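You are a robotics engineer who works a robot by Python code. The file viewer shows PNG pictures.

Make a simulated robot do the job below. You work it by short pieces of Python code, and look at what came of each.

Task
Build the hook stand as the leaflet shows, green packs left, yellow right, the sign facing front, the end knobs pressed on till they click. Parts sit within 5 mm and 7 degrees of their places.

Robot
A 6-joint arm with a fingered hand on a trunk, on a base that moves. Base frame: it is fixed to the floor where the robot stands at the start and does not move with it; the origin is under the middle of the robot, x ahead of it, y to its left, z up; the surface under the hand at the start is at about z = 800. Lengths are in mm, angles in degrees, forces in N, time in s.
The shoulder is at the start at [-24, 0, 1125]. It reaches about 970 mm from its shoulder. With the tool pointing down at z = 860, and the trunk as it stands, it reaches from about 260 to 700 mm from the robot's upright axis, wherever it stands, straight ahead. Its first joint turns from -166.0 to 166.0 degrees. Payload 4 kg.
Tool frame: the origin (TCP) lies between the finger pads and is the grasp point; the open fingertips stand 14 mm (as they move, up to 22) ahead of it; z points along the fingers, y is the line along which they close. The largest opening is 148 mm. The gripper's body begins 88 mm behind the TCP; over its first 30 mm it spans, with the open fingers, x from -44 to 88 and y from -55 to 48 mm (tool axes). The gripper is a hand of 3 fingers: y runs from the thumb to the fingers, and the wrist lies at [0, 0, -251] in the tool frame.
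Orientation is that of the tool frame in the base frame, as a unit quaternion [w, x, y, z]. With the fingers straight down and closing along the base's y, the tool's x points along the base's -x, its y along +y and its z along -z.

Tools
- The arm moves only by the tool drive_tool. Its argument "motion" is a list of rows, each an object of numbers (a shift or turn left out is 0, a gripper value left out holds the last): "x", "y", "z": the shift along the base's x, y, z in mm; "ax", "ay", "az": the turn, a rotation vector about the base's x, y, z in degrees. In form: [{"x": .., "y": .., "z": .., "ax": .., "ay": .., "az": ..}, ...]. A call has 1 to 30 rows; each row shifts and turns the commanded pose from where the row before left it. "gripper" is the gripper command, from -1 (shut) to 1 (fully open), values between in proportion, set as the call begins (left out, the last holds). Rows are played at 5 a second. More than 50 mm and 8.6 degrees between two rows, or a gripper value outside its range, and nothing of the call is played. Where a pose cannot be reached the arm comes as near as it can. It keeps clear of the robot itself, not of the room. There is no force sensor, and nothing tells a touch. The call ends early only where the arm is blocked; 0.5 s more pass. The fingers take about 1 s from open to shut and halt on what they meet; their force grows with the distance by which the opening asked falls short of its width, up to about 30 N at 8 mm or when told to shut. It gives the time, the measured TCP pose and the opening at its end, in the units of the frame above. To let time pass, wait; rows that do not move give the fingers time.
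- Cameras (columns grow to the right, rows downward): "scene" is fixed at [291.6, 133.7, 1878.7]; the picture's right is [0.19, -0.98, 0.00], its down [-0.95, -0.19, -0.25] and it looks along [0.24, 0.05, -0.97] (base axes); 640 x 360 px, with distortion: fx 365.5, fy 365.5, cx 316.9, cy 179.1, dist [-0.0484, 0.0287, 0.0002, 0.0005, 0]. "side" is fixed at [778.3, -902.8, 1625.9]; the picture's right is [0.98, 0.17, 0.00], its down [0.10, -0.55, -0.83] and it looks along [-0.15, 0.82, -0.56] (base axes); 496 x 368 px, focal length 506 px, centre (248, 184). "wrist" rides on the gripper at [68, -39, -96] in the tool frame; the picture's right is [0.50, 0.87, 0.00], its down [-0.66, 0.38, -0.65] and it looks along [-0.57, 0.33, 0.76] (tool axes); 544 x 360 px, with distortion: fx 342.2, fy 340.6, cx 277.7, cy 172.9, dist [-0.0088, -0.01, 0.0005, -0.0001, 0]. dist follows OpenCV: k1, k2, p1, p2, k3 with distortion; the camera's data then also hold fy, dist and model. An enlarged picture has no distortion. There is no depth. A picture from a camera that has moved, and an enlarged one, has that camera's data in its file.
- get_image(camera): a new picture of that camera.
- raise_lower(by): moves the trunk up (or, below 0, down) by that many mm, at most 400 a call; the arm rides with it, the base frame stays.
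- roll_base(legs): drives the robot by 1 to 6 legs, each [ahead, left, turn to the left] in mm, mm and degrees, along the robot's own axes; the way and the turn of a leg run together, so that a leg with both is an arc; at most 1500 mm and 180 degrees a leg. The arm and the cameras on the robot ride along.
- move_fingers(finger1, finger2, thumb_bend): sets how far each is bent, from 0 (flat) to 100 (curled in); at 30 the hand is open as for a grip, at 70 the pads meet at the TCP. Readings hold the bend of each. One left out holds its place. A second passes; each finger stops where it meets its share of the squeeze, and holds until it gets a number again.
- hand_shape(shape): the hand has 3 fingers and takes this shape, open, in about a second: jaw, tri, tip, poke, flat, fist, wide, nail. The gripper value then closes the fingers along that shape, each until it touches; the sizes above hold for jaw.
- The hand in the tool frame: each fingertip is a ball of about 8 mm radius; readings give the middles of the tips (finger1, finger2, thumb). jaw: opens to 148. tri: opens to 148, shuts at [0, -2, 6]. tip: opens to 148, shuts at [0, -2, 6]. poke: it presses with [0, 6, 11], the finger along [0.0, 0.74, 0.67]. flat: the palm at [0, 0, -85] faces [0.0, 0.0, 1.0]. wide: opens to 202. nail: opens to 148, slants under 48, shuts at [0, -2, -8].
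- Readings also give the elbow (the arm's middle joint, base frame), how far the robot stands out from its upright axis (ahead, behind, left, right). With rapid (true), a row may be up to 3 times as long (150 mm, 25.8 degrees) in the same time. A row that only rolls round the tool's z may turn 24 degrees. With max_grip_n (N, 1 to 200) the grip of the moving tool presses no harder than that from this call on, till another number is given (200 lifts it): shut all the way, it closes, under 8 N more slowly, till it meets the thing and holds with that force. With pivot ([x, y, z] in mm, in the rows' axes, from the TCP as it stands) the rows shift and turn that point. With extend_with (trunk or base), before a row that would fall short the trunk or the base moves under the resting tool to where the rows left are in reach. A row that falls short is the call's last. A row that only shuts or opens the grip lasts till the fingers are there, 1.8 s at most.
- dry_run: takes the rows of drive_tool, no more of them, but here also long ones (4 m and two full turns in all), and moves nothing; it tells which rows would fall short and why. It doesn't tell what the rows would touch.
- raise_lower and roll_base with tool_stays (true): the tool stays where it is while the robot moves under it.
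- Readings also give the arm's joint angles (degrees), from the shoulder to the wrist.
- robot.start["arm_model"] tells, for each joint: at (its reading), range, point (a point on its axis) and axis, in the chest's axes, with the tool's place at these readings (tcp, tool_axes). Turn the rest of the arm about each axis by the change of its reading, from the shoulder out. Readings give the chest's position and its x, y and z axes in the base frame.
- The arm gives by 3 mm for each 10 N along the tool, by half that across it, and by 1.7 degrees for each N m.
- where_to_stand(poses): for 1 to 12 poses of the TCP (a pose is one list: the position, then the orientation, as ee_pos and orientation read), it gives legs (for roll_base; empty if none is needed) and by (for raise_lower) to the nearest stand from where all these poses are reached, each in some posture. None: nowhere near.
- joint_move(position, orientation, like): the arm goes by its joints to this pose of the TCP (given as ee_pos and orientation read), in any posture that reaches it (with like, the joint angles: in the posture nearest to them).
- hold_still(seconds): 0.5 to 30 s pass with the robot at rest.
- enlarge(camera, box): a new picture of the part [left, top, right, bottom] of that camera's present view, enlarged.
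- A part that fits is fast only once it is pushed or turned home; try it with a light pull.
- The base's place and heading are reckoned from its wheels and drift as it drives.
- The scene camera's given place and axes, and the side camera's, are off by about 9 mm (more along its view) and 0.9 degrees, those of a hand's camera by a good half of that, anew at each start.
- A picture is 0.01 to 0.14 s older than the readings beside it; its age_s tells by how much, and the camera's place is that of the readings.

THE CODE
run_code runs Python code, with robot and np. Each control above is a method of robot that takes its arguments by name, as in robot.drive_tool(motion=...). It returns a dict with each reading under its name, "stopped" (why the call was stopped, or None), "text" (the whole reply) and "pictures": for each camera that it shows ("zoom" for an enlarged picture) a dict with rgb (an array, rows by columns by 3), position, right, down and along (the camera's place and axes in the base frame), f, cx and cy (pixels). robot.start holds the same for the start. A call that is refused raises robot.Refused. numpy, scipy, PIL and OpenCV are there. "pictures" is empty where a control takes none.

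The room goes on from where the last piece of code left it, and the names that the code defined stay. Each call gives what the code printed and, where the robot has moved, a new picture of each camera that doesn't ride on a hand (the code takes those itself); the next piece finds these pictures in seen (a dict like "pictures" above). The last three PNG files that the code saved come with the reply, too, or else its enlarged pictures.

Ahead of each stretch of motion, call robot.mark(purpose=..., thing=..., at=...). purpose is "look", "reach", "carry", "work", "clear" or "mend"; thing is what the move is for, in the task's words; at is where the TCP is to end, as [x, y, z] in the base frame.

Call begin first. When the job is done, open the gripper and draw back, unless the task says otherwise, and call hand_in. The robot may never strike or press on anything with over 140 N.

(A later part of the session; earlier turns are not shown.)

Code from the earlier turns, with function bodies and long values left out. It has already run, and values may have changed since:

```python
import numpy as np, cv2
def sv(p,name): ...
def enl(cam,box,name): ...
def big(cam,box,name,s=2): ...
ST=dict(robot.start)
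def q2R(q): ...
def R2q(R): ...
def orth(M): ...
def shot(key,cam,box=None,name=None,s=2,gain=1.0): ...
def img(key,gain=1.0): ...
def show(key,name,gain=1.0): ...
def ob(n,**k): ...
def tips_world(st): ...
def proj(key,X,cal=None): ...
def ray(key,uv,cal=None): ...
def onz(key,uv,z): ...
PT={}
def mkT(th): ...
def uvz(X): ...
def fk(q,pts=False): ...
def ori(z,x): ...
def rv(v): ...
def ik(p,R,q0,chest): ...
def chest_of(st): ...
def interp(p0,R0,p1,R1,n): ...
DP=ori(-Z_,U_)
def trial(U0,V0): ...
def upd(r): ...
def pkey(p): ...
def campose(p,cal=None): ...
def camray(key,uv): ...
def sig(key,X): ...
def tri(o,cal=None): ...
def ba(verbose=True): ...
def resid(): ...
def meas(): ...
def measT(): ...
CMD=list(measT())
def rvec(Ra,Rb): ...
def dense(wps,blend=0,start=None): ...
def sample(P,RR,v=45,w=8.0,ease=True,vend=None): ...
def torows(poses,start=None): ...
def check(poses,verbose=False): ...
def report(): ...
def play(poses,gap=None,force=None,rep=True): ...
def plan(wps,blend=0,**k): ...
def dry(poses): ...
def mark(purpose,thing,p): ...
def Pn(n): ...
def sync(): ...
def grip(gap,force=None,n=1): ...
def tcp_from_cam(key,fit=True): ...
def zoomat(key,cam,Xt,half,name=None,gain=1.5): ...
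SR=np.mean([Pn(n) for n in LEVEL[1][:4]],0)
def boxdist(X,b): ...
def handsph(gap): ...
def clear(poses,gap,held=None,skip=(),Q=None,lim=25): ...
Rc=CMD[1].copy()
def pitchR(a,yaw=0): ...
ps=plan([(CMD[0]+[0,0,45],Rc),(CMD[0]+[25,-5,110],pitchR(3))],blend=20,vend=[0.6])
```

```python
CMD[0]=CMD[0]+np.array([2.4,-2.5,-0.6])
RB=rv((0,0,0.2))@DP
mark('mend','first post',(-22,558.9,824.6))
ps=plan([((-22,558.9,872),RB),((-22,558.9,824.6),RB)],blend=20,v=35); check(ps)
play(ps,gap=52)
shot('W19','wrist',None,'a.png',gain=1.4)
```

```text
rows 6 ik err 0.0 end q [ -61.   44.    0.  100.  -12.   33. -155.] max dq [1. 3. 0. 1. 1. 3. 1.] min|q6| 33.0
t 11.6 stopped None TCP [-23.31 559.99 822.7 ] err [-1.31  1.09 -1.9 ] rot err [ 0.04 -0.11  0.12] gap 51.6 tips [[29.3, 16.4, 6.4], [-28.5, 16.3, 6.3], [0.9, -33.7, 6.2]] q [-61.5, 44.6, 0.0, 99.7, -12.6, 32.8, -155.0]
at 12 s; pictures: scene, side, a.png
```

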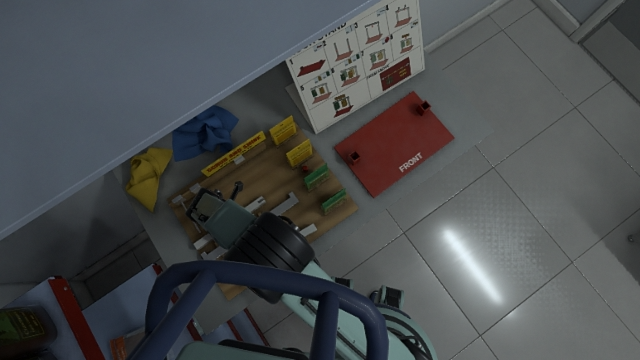

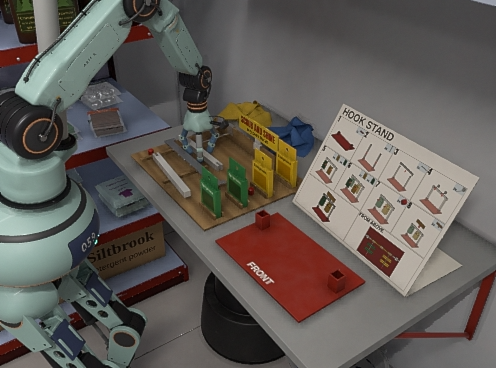

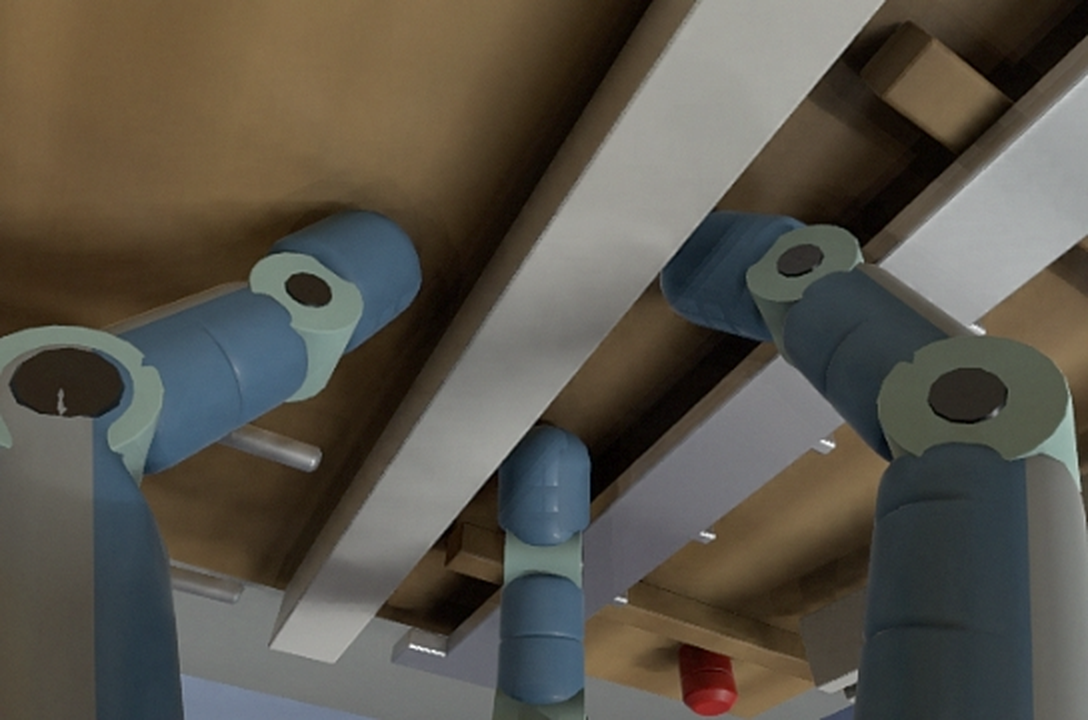

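```python
grip(0); print(ST['bend'])
shot('W20','wrist',None,'a.png',gain=1.4)
play(plan([(CMD[0]+[0,0,14],RB)],v=7,ease=False)); print(ST['bend'])
shot('W21','wrist',None,'b.png',gain=1.4)
shot('S1c','side',[125,125,225,199],'c.png',gain=1.3)
```

```text
t 13.1 stopped None TCP [-23.53 559.64 823.1 ] err [-1.53  0.74 -1.5 ] rot err [-0.06 -0.15  0.22] gap 26.4 tips [[19.4, 11.1, 5.0], [-15.6, 10.3, 7.8], [-0.5, -24.1, 6.3]] q [-61.5, 44.5, 0.0, 99.7, -12.6, 32.7, -155.0]
[62.0, 64.0, 62.0]
t 14.0 stopped None TCP [-23.79 560.64 839.9 ] err [-1.79  1.74  1.3 ] rot err [ 0.04 -0.11  0.07] gap 23.9 tips [[5.7, 8.9, 0.2], [-4.3, 9.1, 2.0], [0.4, -19.9, 5.0]] q [-61.7, 42.7, 0.0, 100.0, -12.2, 34.3, -155.3]
[71.0, 71.0, 62.0]
at 14 s; pictures: scene, side, a.png, b.png, c.png
```

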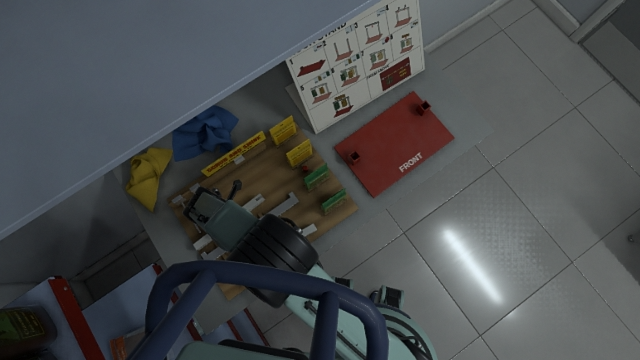

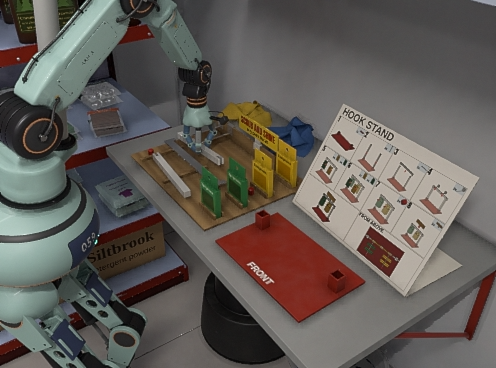

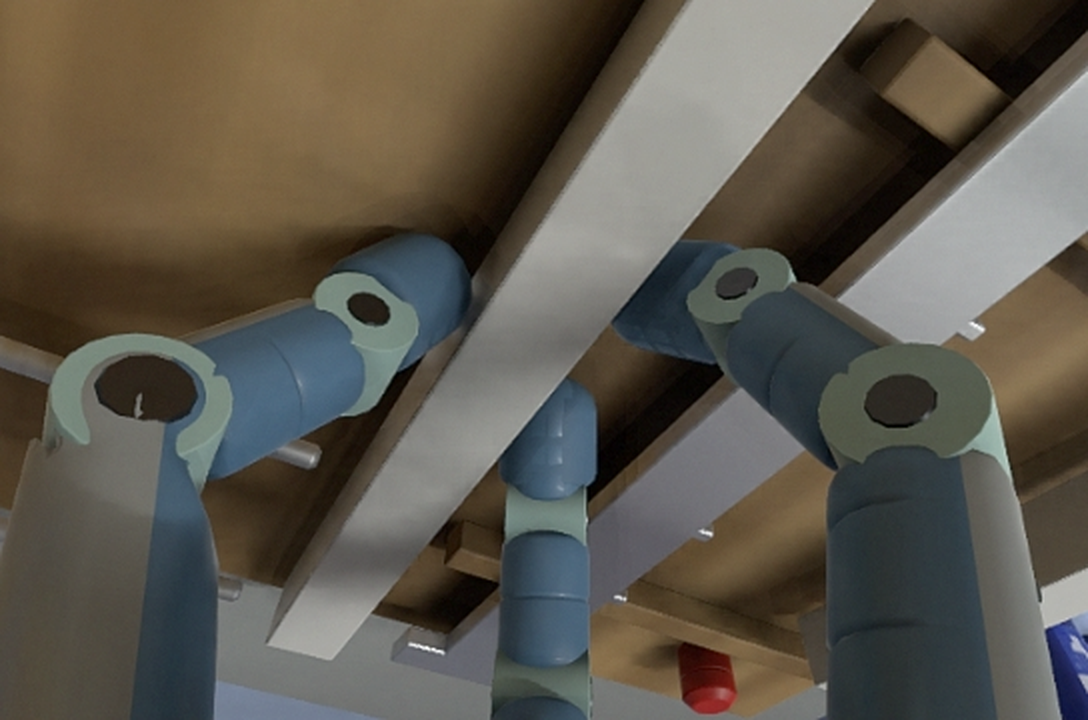

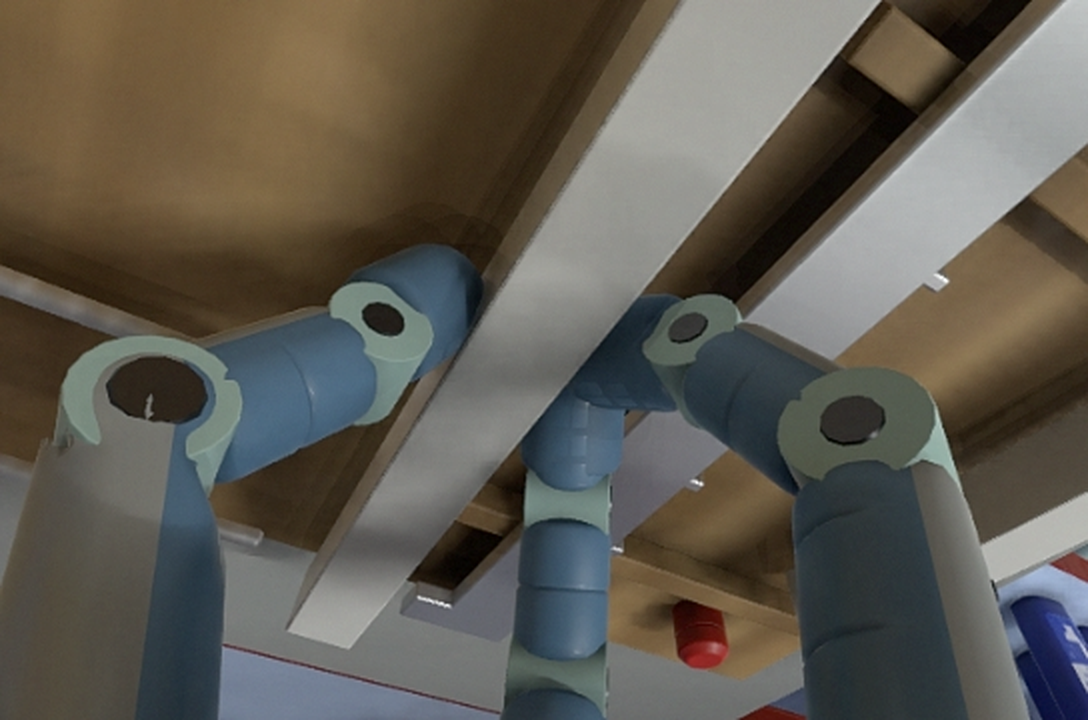

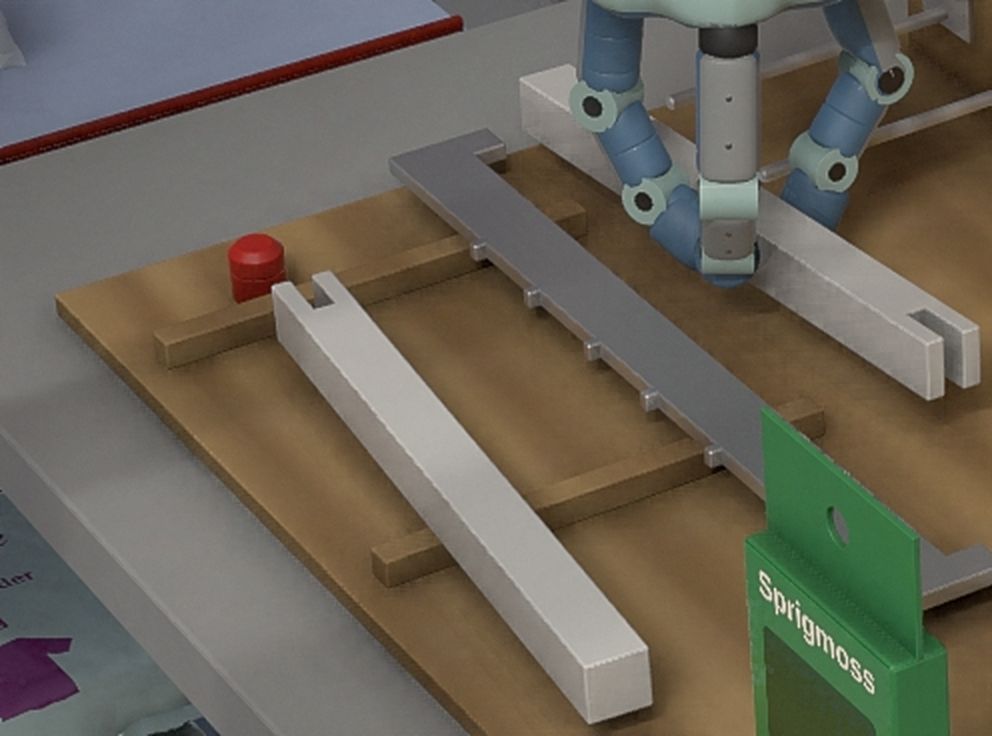

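```python
shot('W22','wrist',[190,100,380,240],'a.png',gain=1.6)
zoomat('S1d','side',(-22,560,850),22,'b.png')
shot('W23','wrist',[120,250,280,350],'c.png',gain=1.6)
print(ST['text'])
pts={'sB':(979,326),'sF':(929,345),'pB':(571,64),'pF':(520,80)}
print(uvz(tri({'S1c':(520,80),'W21':(348,649)})[0]),tri({'S1c':(520,80),'W21':(348,649)})[1])
print(uvz(tri({'S1c':(571,64),'W21':(288,630)})[0]),tri({'S1c':(571,64),'W21':(288,630)})[1])
```

```text
time: 14.0
ee_pos: [369.4, 422.4, 839.9]
orientation: [0.0, 0.929, -0.369, 0.001]
finger_gap: 23.9
shape: jaw
bend: [71.0, 71.0, 62.0]
fingertips: [[5.7, 8.9, 0.2], [-4.3, 9.1, 2.0], [0.4, -19.9, 5.0]]
joint angles: [-61.7, 42.7, 0.0, 100.0, -12.2, 34.3, -155.3]
elbow: [290.3, 210.8, 1357.8]
joints allow a turn about the tool's z of: [320.0, -10.0]
trunk travel left (down, up): [-275.0, 42.0]
robot x, y, heading: [150.7, -37.2, 0.1]
stands out: [328.0, 278.0, 516.0, 260.0]
chest position: [93.4, -37.0, 1130.0]
chest axes: [[0.9912, -0.0021, -0.1323], [0.0021, 1.0, -0.0001], [0.1323, -0.0002, 0.9912]]
[-151.28  551.49  838.75] [0.12 0.11]
[-149.94  570.02  838.94] [0.49 0.43]
at 14 s; pictures: a.png, b.png, c.png
```

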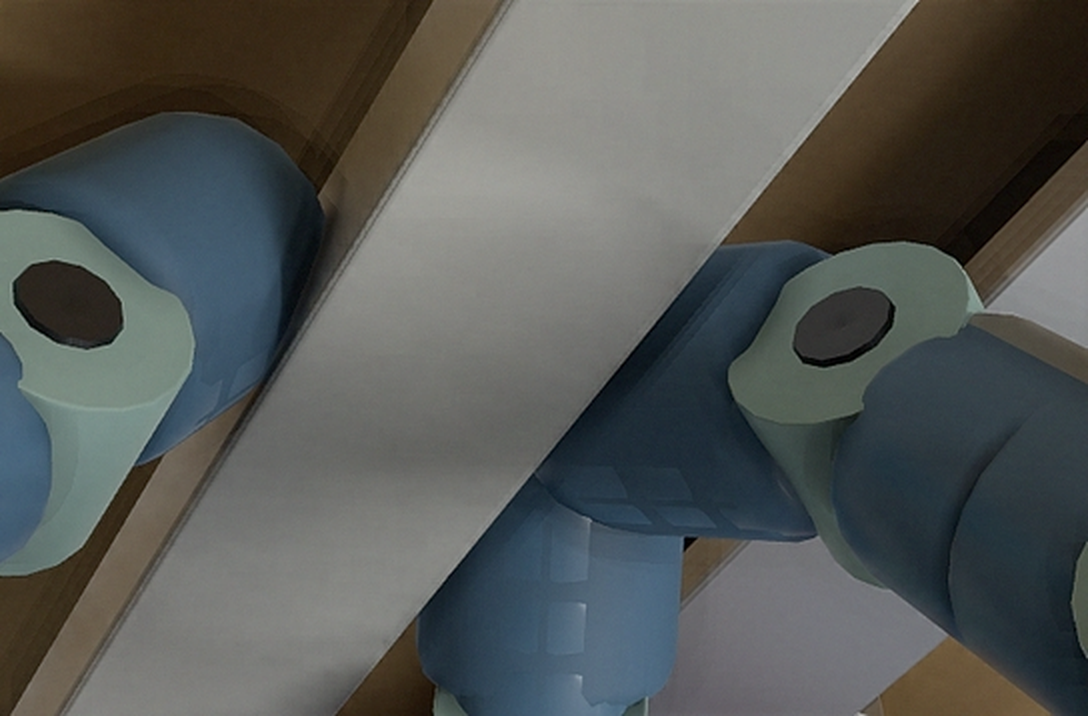

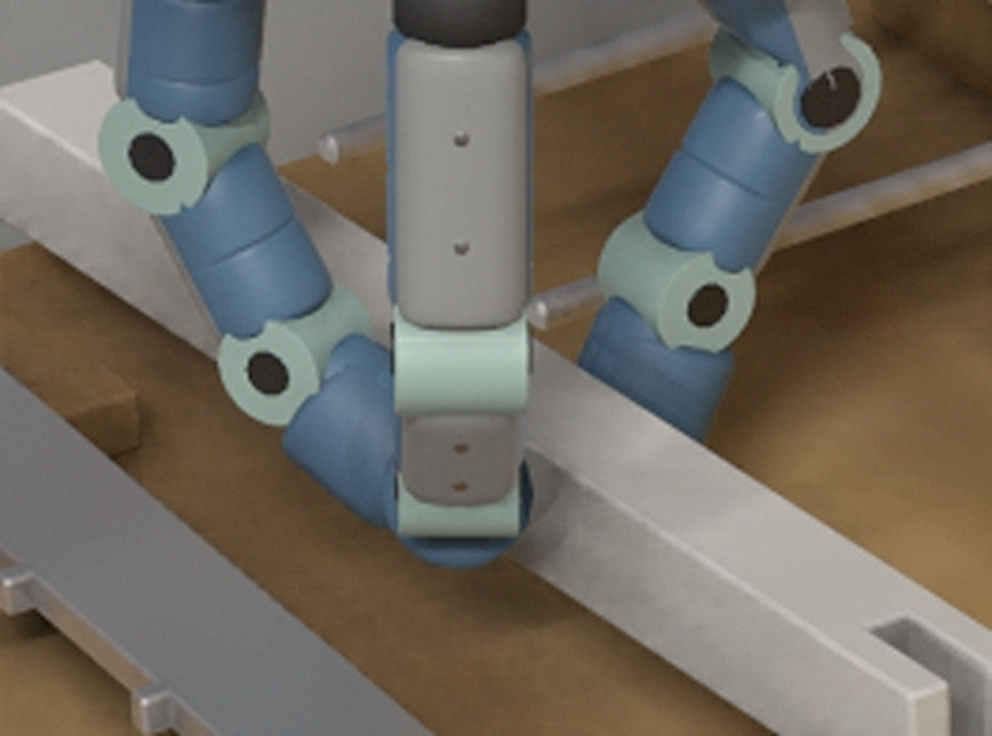

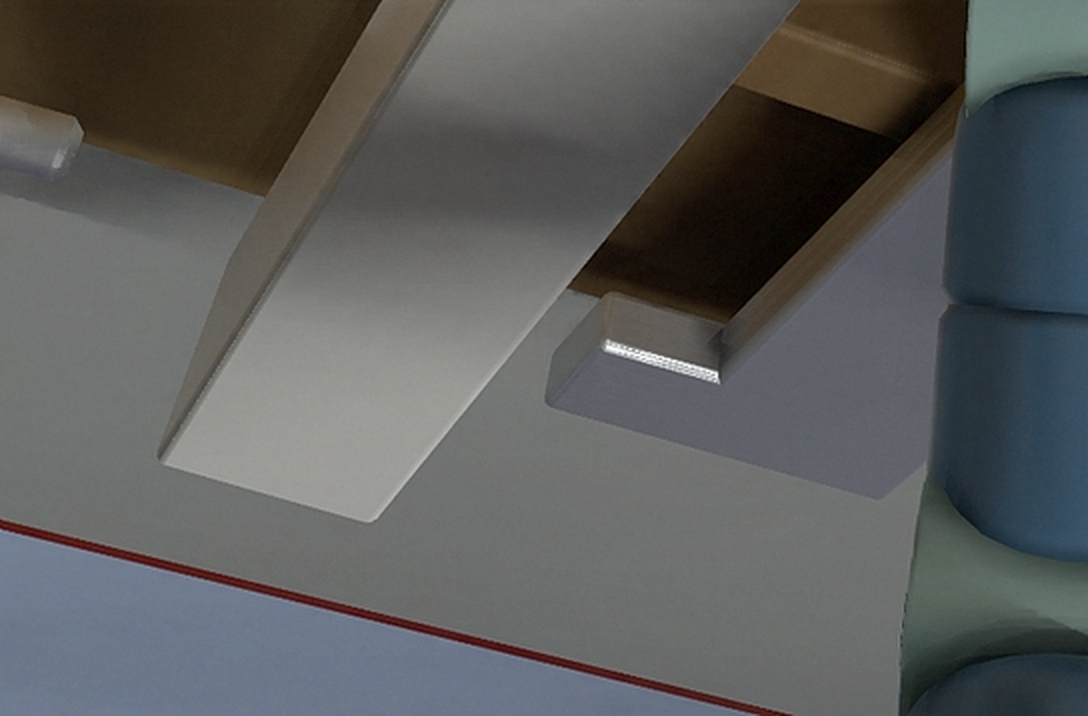

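```python
mark('mend','first post',(-14,560,826))
play(plan([(CMD[0]+[0,0,-14],RB)],v=7,ease=False))
grip(42)
RB=rv((0,0,1.5))@DP
play(plan([(CMD[0]+[8,0.5,1.5],RB)],v=10,ease=False))
shot('W24','wrist',None,'a.png',gain=1.4)
grip(22); print(ST['bend'])
shot('W25','wrist',None,'b.png',gain=1.4)
```

```text
t 14.8 stopped None TCP [-24.62 561.36 825.1 ] err [-2.62  2.46  0.5 ] rot err [ 0.04 -0.11  0.07] gap 23.2 tips [[5.7, 8.9, 0.2], [-4.3, 9.1, 2.0], [0.4, -19.9, 5.0]] q [-61.5, 44.5, 0.0, 99.4, -12.5, 33.1, -155.1]
t 16.0 stopped None TCP [-24.4  561.43 825.1 ] err [-2.4   2.53  0.5 ] rot err [ 0.04 -0.11  0.07] gap 42.7 tips [[23.4, 14.6, 6.3], [-23.4, 15.4, 7.0], [-0.6, -28.8, 5.8]] q [-61.5, 44.5, 0.0, 99.4, -12.5, 33.1, -155.1]
t 16.6 stopped None TCP [-15.9  562.07 825.9 ] err [-1.9   2.67 -0.2 ] rot err [ 0.11  0.04 -0.1 ] gap 43.2 tips [[25.3, 14.8, 5.7], [-23.4, 15.4, 7.0], [-0.6, -28.8, 5.8]] q [-60.6, 44.1, 0.0, 99.9, -12.4, 32.8, -157.1]
t 17.9 stopped None TCP [-15.34 561.91 825.  ] err [-1.34  2.51 -1.1 ] rot err [-0.06 -0.15 -0.21] gap 28.0 tips [[6.0, 7.9, 0.1], [-5.7, 9.0, 0.0], [0.2, -21.1, 3.4]] q [-60.6, 44.2, 0.0, 99.8, -12.4, 32.9, -157.0]
[71.0, 71.0, 62.0]
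at 18 s; pictures: scene, side, a.png, b.png
```

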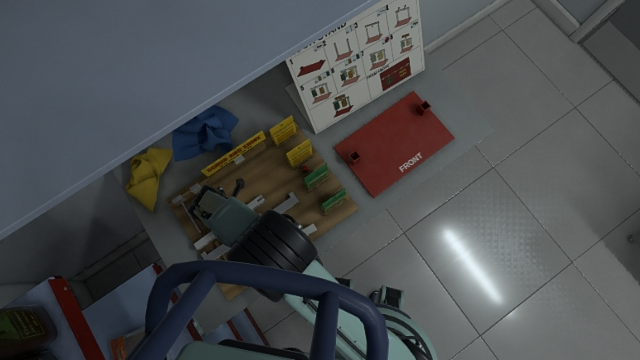

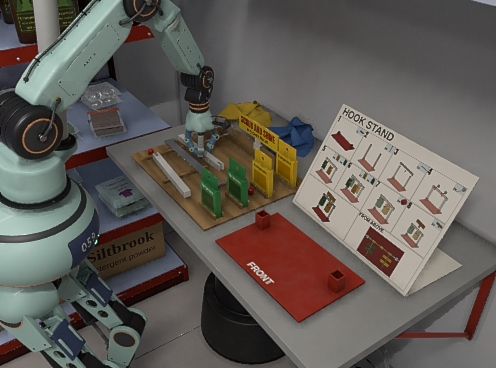

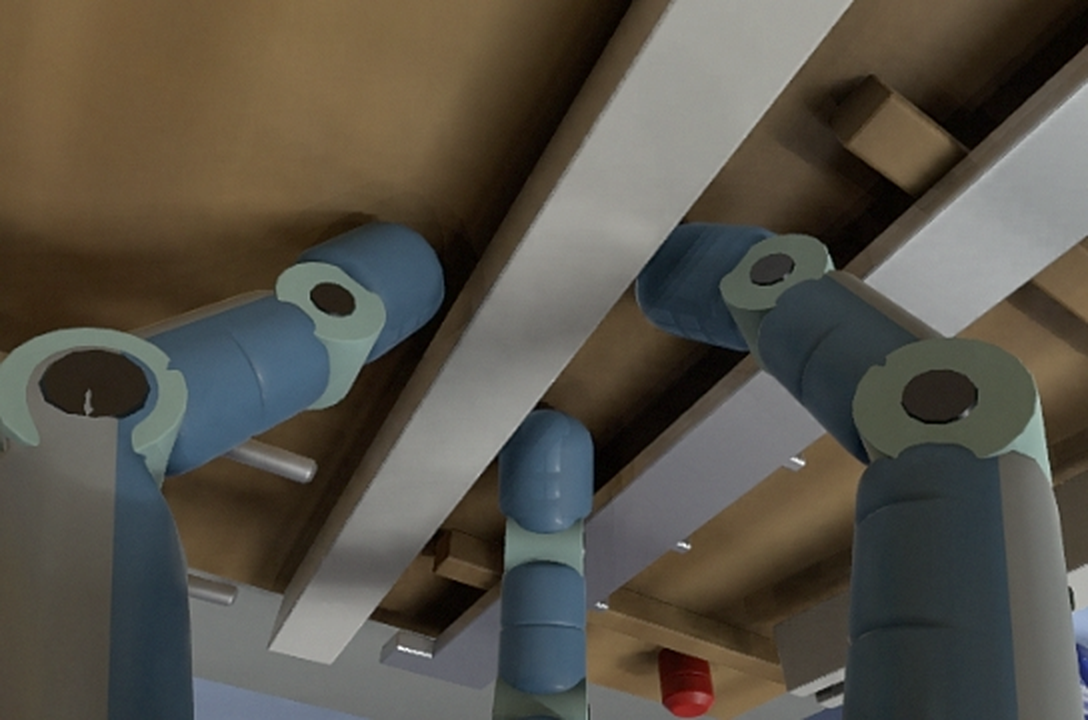

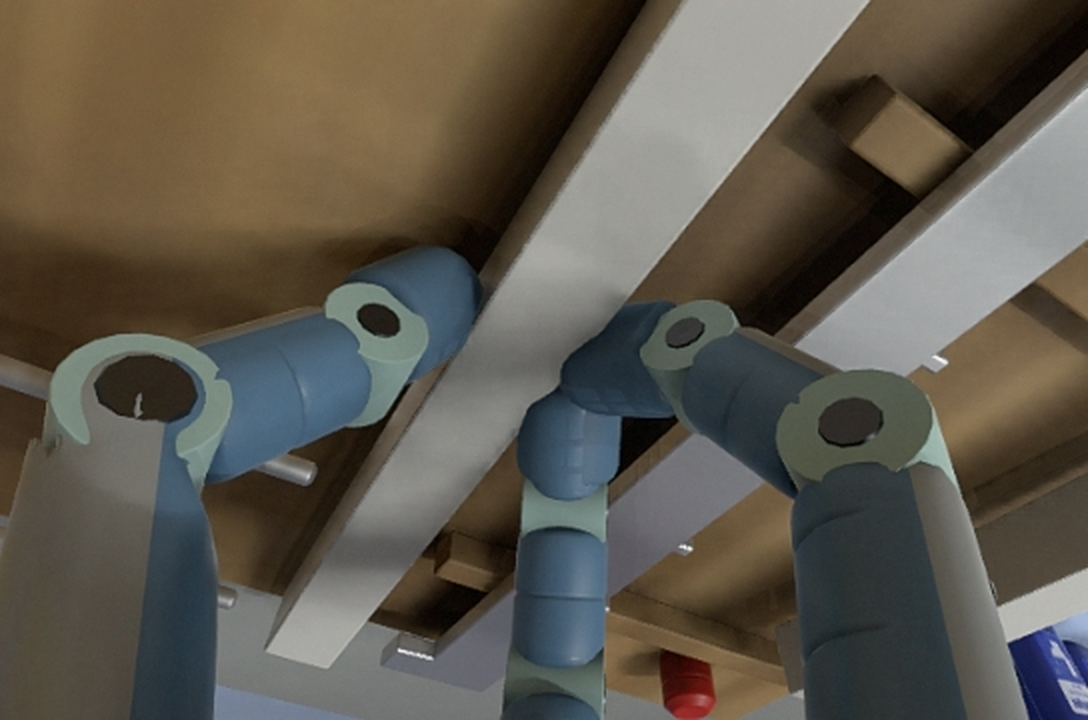

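```python
grip(42,force=16)
play([(CMD[0]+[0,-1.2,-1.0],CMD[1])])
def fing(f1=None,f2=None,th=None):
    kw={k:float(v) for k,v in (('finger1',f1),('finger2',f2),('thumb_bend',th)) if v is not None}
    r=upd(robot.move_fingers(**kw)); report(); print('bend',ST['bend']); return r
r=fing(64,64,66); print(r['text'])
shot('W26','wrist',None,'a.png',gain=1.4)
```

```text
t 19.1 stopped None TCP [-16.11 562.   826.6 ] err [-2.11  2.6   0.5 ] rot err [ 0.04 -0.11 -0.21] gap 42.1 tips [[23.6, 14.2, 5.4], [-24.5, 15.0, 4.7], [0.2, -29.6, 5.3]] q [-60.6, 44.1, 0.0, 99.8, -12.4, 32.9, -157.0]
t 19.6 stopped None TCP [-15.18 559.58 825.6 ] err [-1.18  1.38  0.5 ] rot err [ 0.04 -0.11 -0.21] gap 41.5 tips [[25.0, 14.1, 6.4], [-24.6, 14.4, 5.3], [0.2, -29.6, 5.3]] q [-60.6, 44.1, 0.0, 100.2, -12.5, 32.6, -156.9]
t 20.9 stopped None TCP [-15.11 559.5  825.4 ] err [-1.11  1.3   0.3 ] rot err [-0.06 -0.15 -0.21] gap 20.3 tips [[17.7, 13.1, 6.7], [-18.0, 13.3, 6.9], [0.1, -17.4, 8.0]] q [-60.6, 44.1, 0.0, 100.1, -12.5, 32.6, -156.9]
bend [62.0, 62.0, 66.0]
time: 20.9
ee_pos: [374.9, 415.6, 825.4]
orientation: [0.001, 0.933, -0.361, 0.001]
finger_gap: 20.3
shape: fingers
bend: [62.0, 62.0, 66.0]
fingertips: [[17.7, 13.1, 6.7], [-18.0, 13.3, 6.9], [0.1, -17.4, 8.0]]
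joint angles: [-60.6, 44.1, 0.0, 100.1, -12.5, 32.6, -156.9]
elbow: [295.3, 212.9, 1348.7]
trunk travel left (down, up): [-275.0, 42.0]
robot x, y, heading: [150.7, -37.2, 0.1]
stands out: [334.0, 278.0, 511.0, 260.0]
chest position: [93.4, -37.1, 1130.0]
chest axes: [[0.9912, -0.0021, -0.1323], [0.0021, 1.0, 0.0], [0.1323, -0.0003, 0.9912]]
at 21 s; pictures: scene, side, a.png
```

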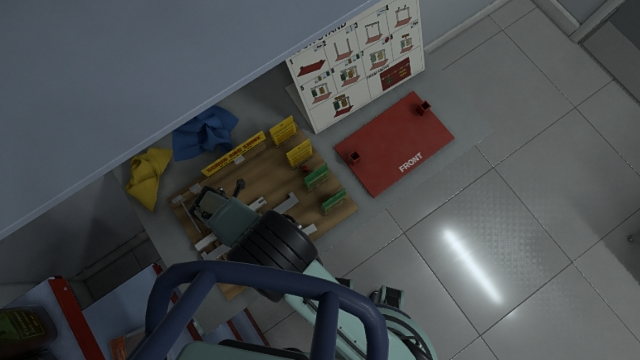

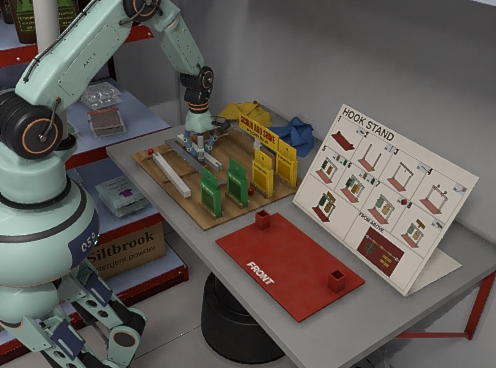

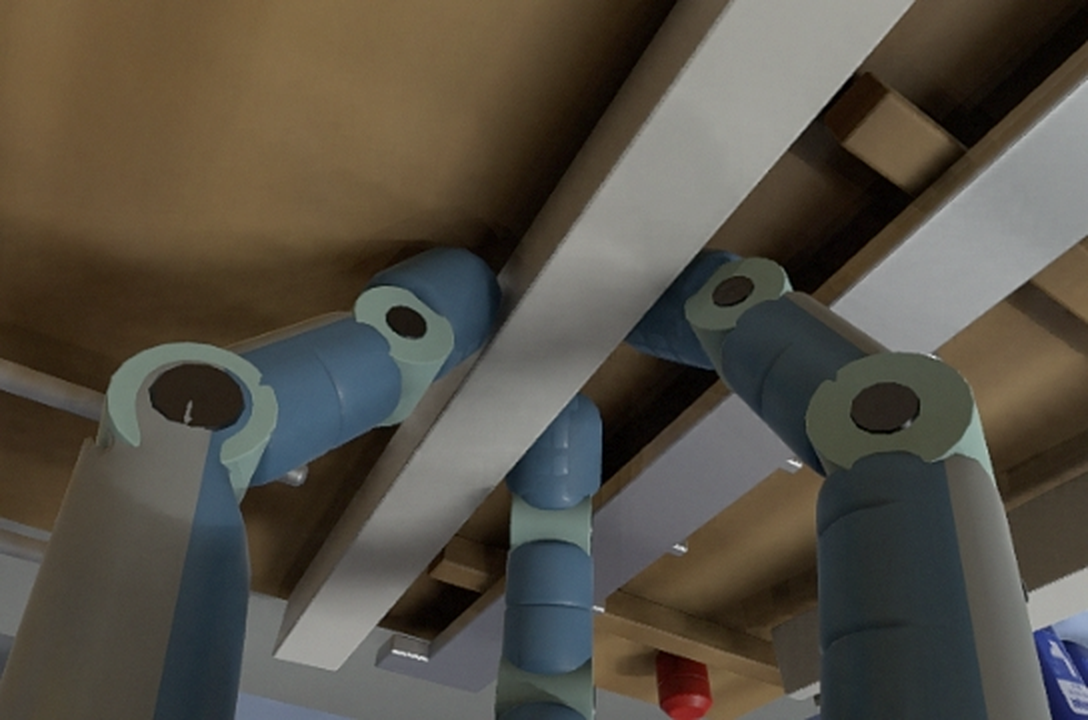

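```python
mark('carry','first post',(SR[0]-7.4,SR[1]-2,950))
play(plan([(CMD[0]+[0,0,8],CMD[1]),(CMD[0]+[0,0,45],CMD[1])],v=14,vend=[0.6])); print(ST['bend'])
shot('W27','wrist',None,'a.png',gain=1.4)
shot('S1e','side',[135,105,235,179],'b.png',gain=1.3)
```

```text
t 22.4 stopped None TCP [-17.03 559.34 868.8 ] err [-3.03  1.14 -1.3 ] rot err [-0.02 -0.26 -0.21] gap 20.3 tips [[17.8, 13.3, 6.0], [-18.0, 13.3, 6.9], [0.4, -18.6, 7.1]] q [-61.3, 39.0, 0.0, 100.7, -11.4, 37.1, -157.7]
[62.0, 62.0, 66.0]
at 22 s; pictures: scene, side, a.png, b.png
```

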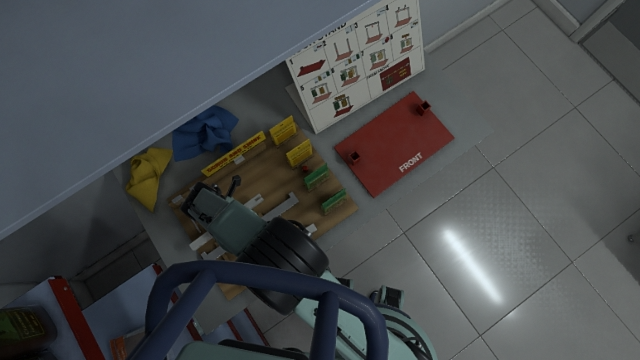

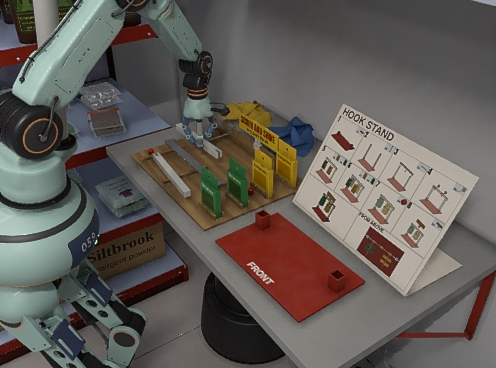

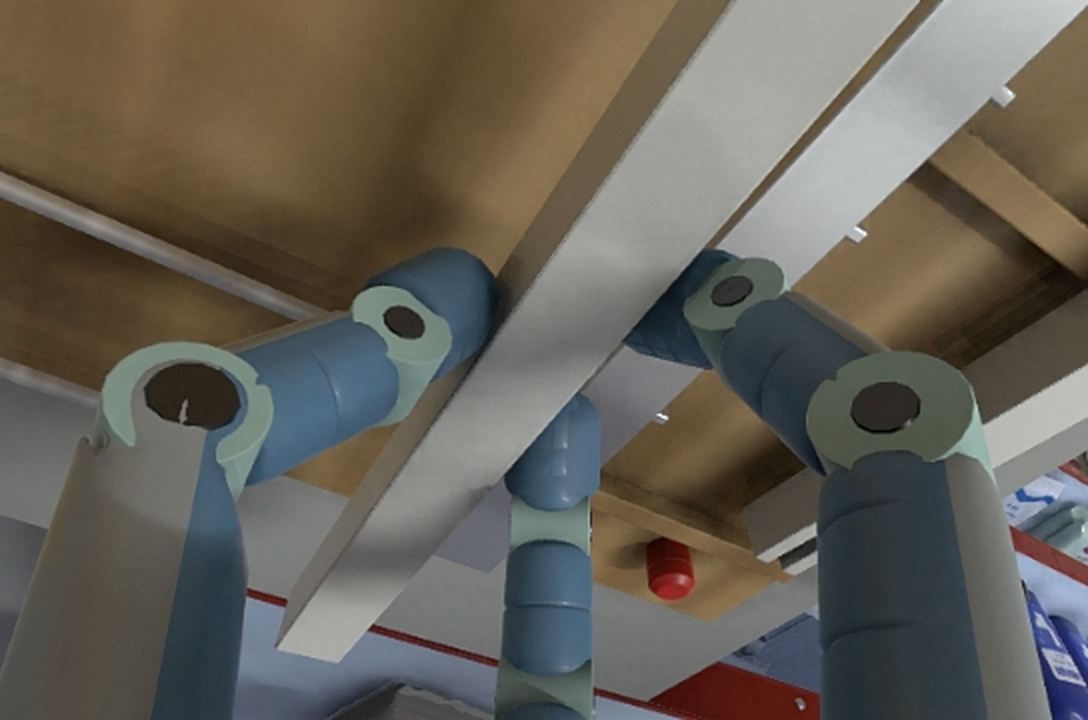

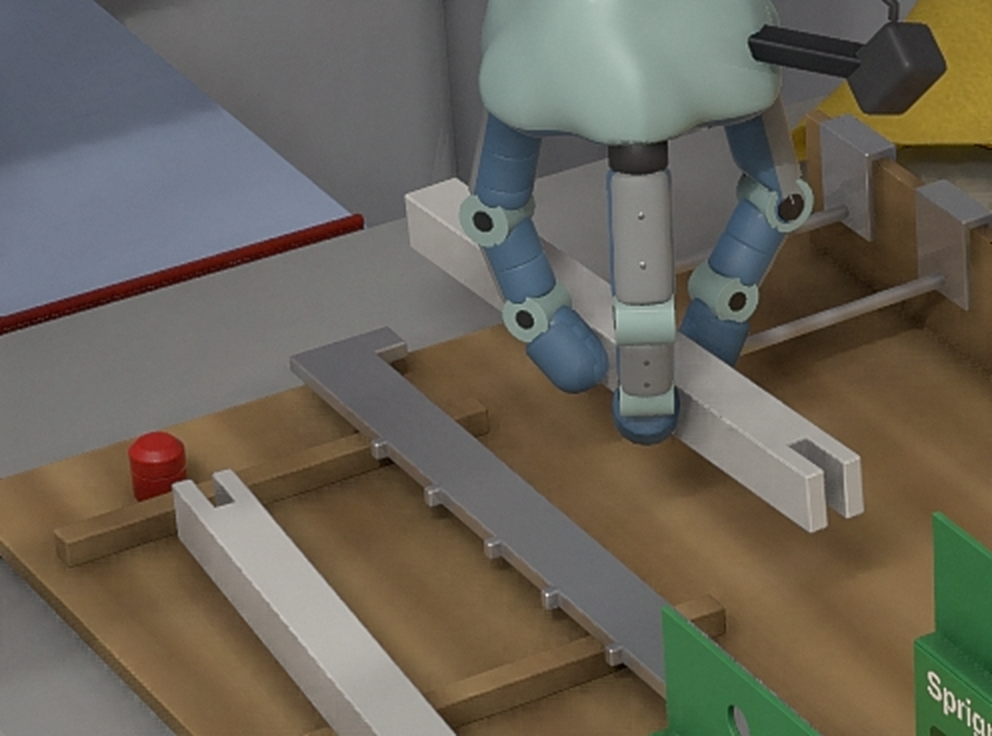

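```python
CMD[0]=CMD[0]+np.array([-1.5,1.3,0])
postH=np.array([(x,-2,7.4,11) for x in np.linspace(-130,92,16)])
YAW=0.45; RH=pitchR(90,YAW)
tgt=np.array([SR[0]-8.5,SR[1]-2,SR[2]+137+20])
ps=plan([((30,550,975),pitchR(5,1)),((170,530,1065),pitchR(24,YAW)),((430,512,1095),pitchR(62,YAW)),(tgt+[-25,0,25],pitchR(88,YAW)),(tgt,RH)],blend=25,v=42,w=7)
Q=check(ps); clear(ps,30,postH,Q=Q,lim=40)
clear([(tgt-[0,0,60],RH)],30,None,Q=check([(tgt-[0,0,60],RH)]),lim=60)
play(ps)
shot('W28','wrist',None,'a.png',gain=1.4)
```

```text
rows 20 ik err 0.0 end q [ -16.   49.    0.   97. -120.   78. -114.] max dq [4. 6. 0. 4. 9. 5. 6.] min|q6| 39.0
clearance (mm,row) {('held', 'G2'): (38, 11), ('held', 'sockR'): (15, 19)}
rows 1 ik err 0.0 end q [ -15.   57.    0.   93. -120.   80. -110.] max dq [ 46.  18.   0.   8. 109.  43.  48.] min|q6| 80.0
clearance (mm,row) {('hand', 'sockL'): (28, 0), ('hand', 'sockR'): (52, 0), ('hand', 'G1'): (50, 0), ('hand', 'G2'): (33, 0), ('arm', 'sockL'): (41, 0), ('arm', 'G1'): (55, 0), ('arm', 'G2'): (46, 0)}
t 26.9 stopped None TCP [ 630.97  508.35 1006.7 ] err [ 0.32 -0.18  0.8 ] rot err [0.09 0.21 0.03] gap 19.6 tips [[17.5, 13.3, 6.2], [-18.1, 12.9, 5.5], [0.1, -18.0, 5.6]] q [-15.6, 49.3, 0.0, 96.9, -119.4, 78.0, -113.9]
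at 27 s; pictures: scene, side, a.png
```

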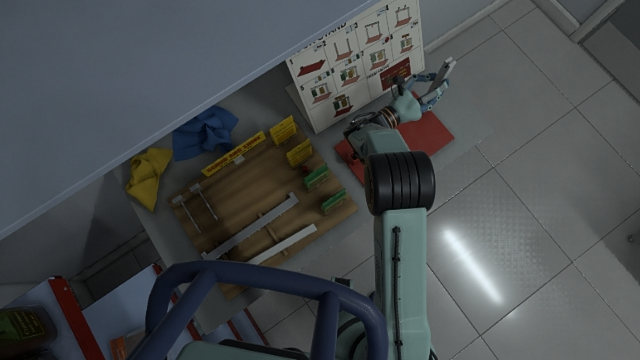

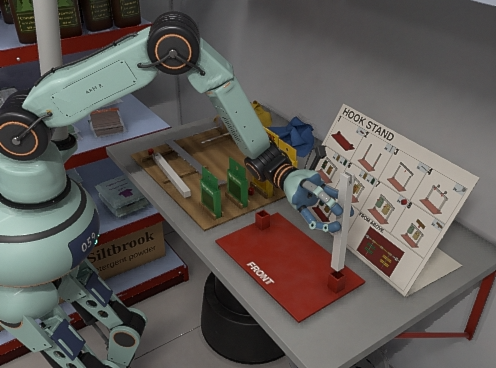

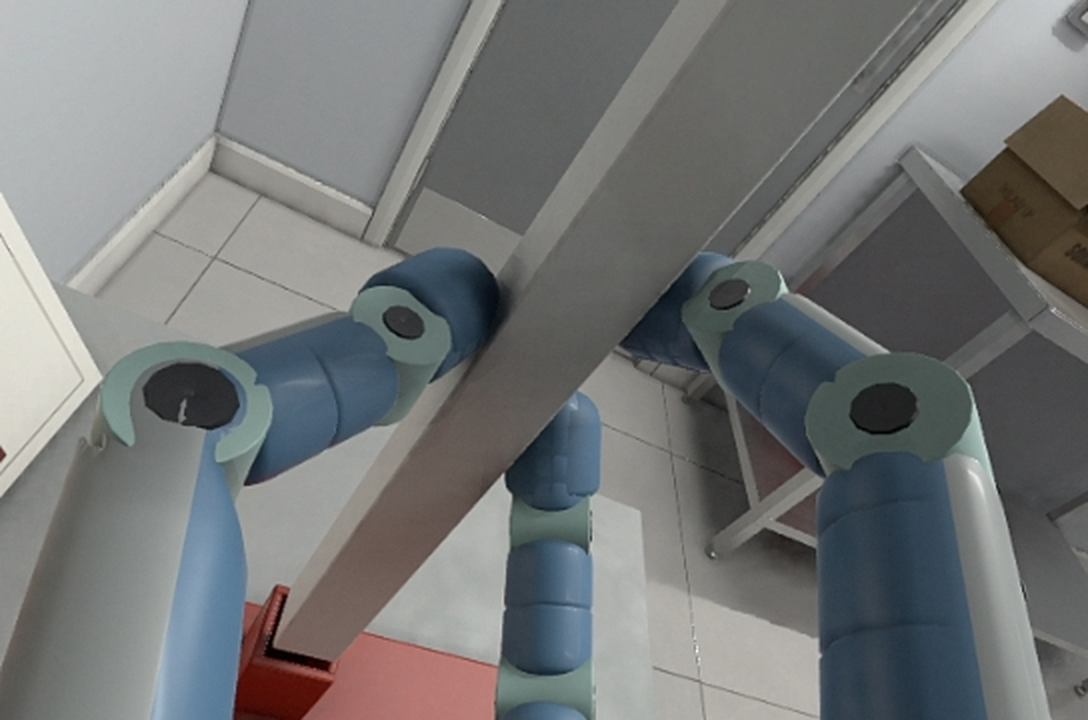

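```python
shot('P1w','wrist',[100,270,220,350],'a.png',gain=1.5)
zoomat('P1s','side',(639,510,862),22,'b.png',gain=1.5)
zoomat('P1st','side',(639,510,1095),22,'c.png',gain=1.2)
```

```text
at 27 s; pictures: a.png, b.png, c.png
```

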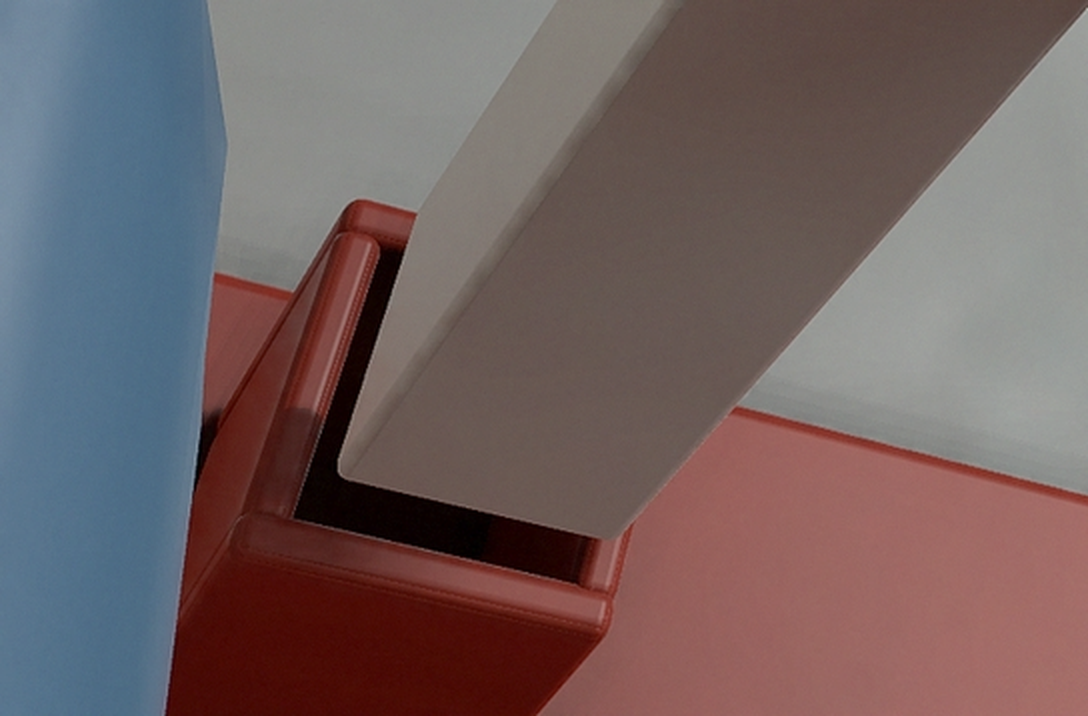

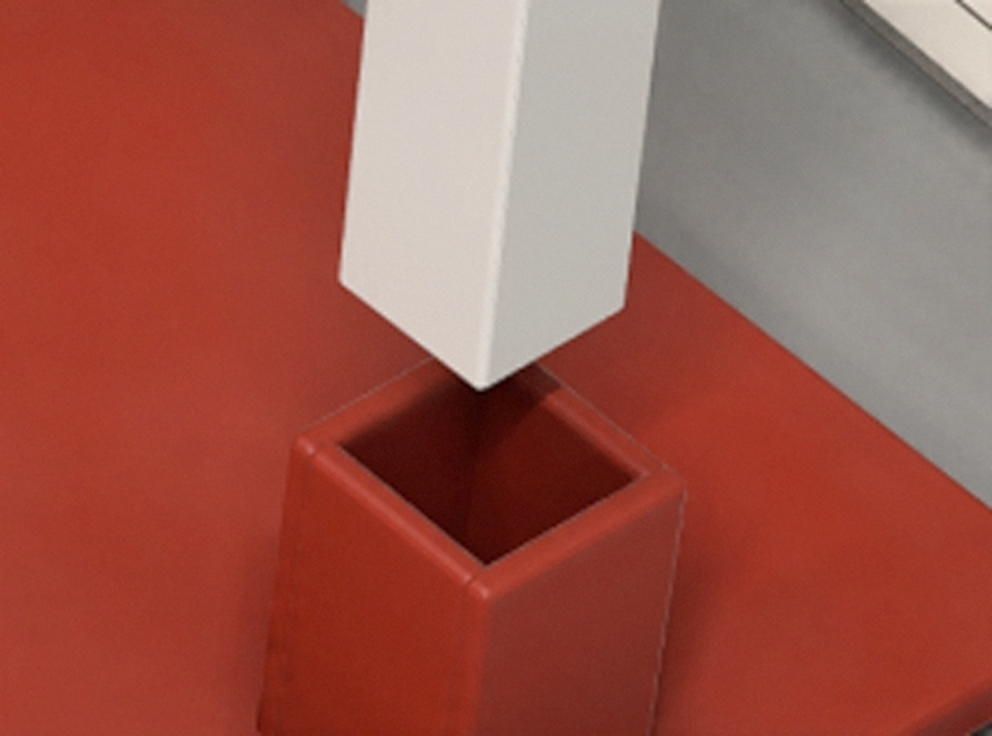

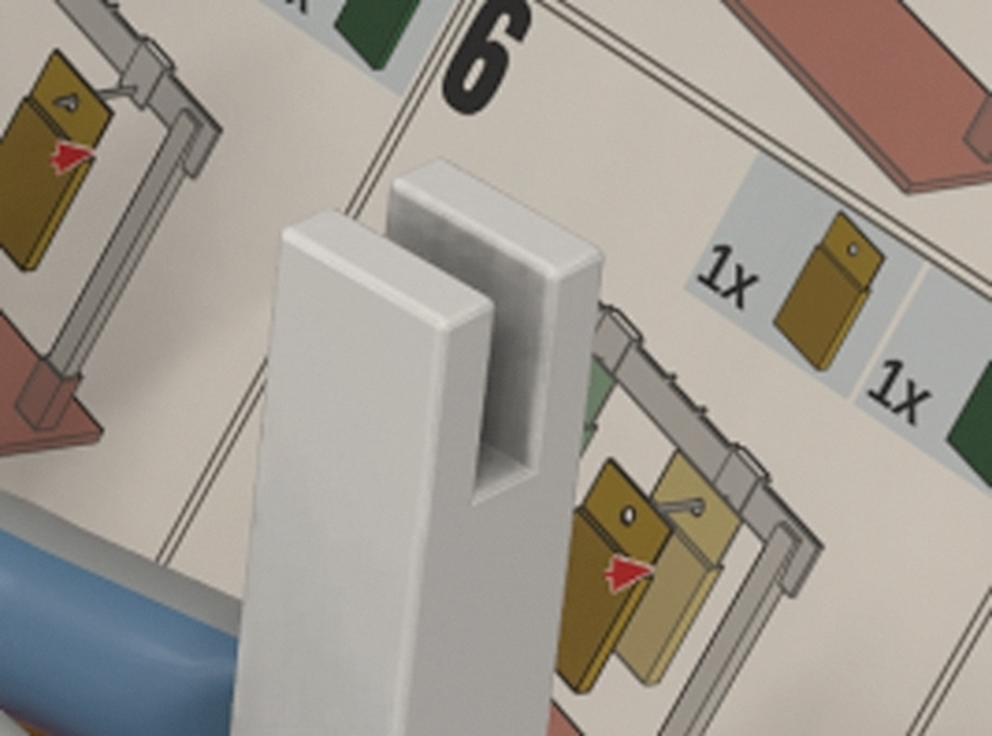

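```python
zoomat('P1ct','scene',(639,510,1095),20,'a.png',gain=1.5)
zoomat('P1c','scene',(639,510,862),20,'b.png',gain=1.8)
```

```text
at 27 s; pictures: a.png, b.png
```

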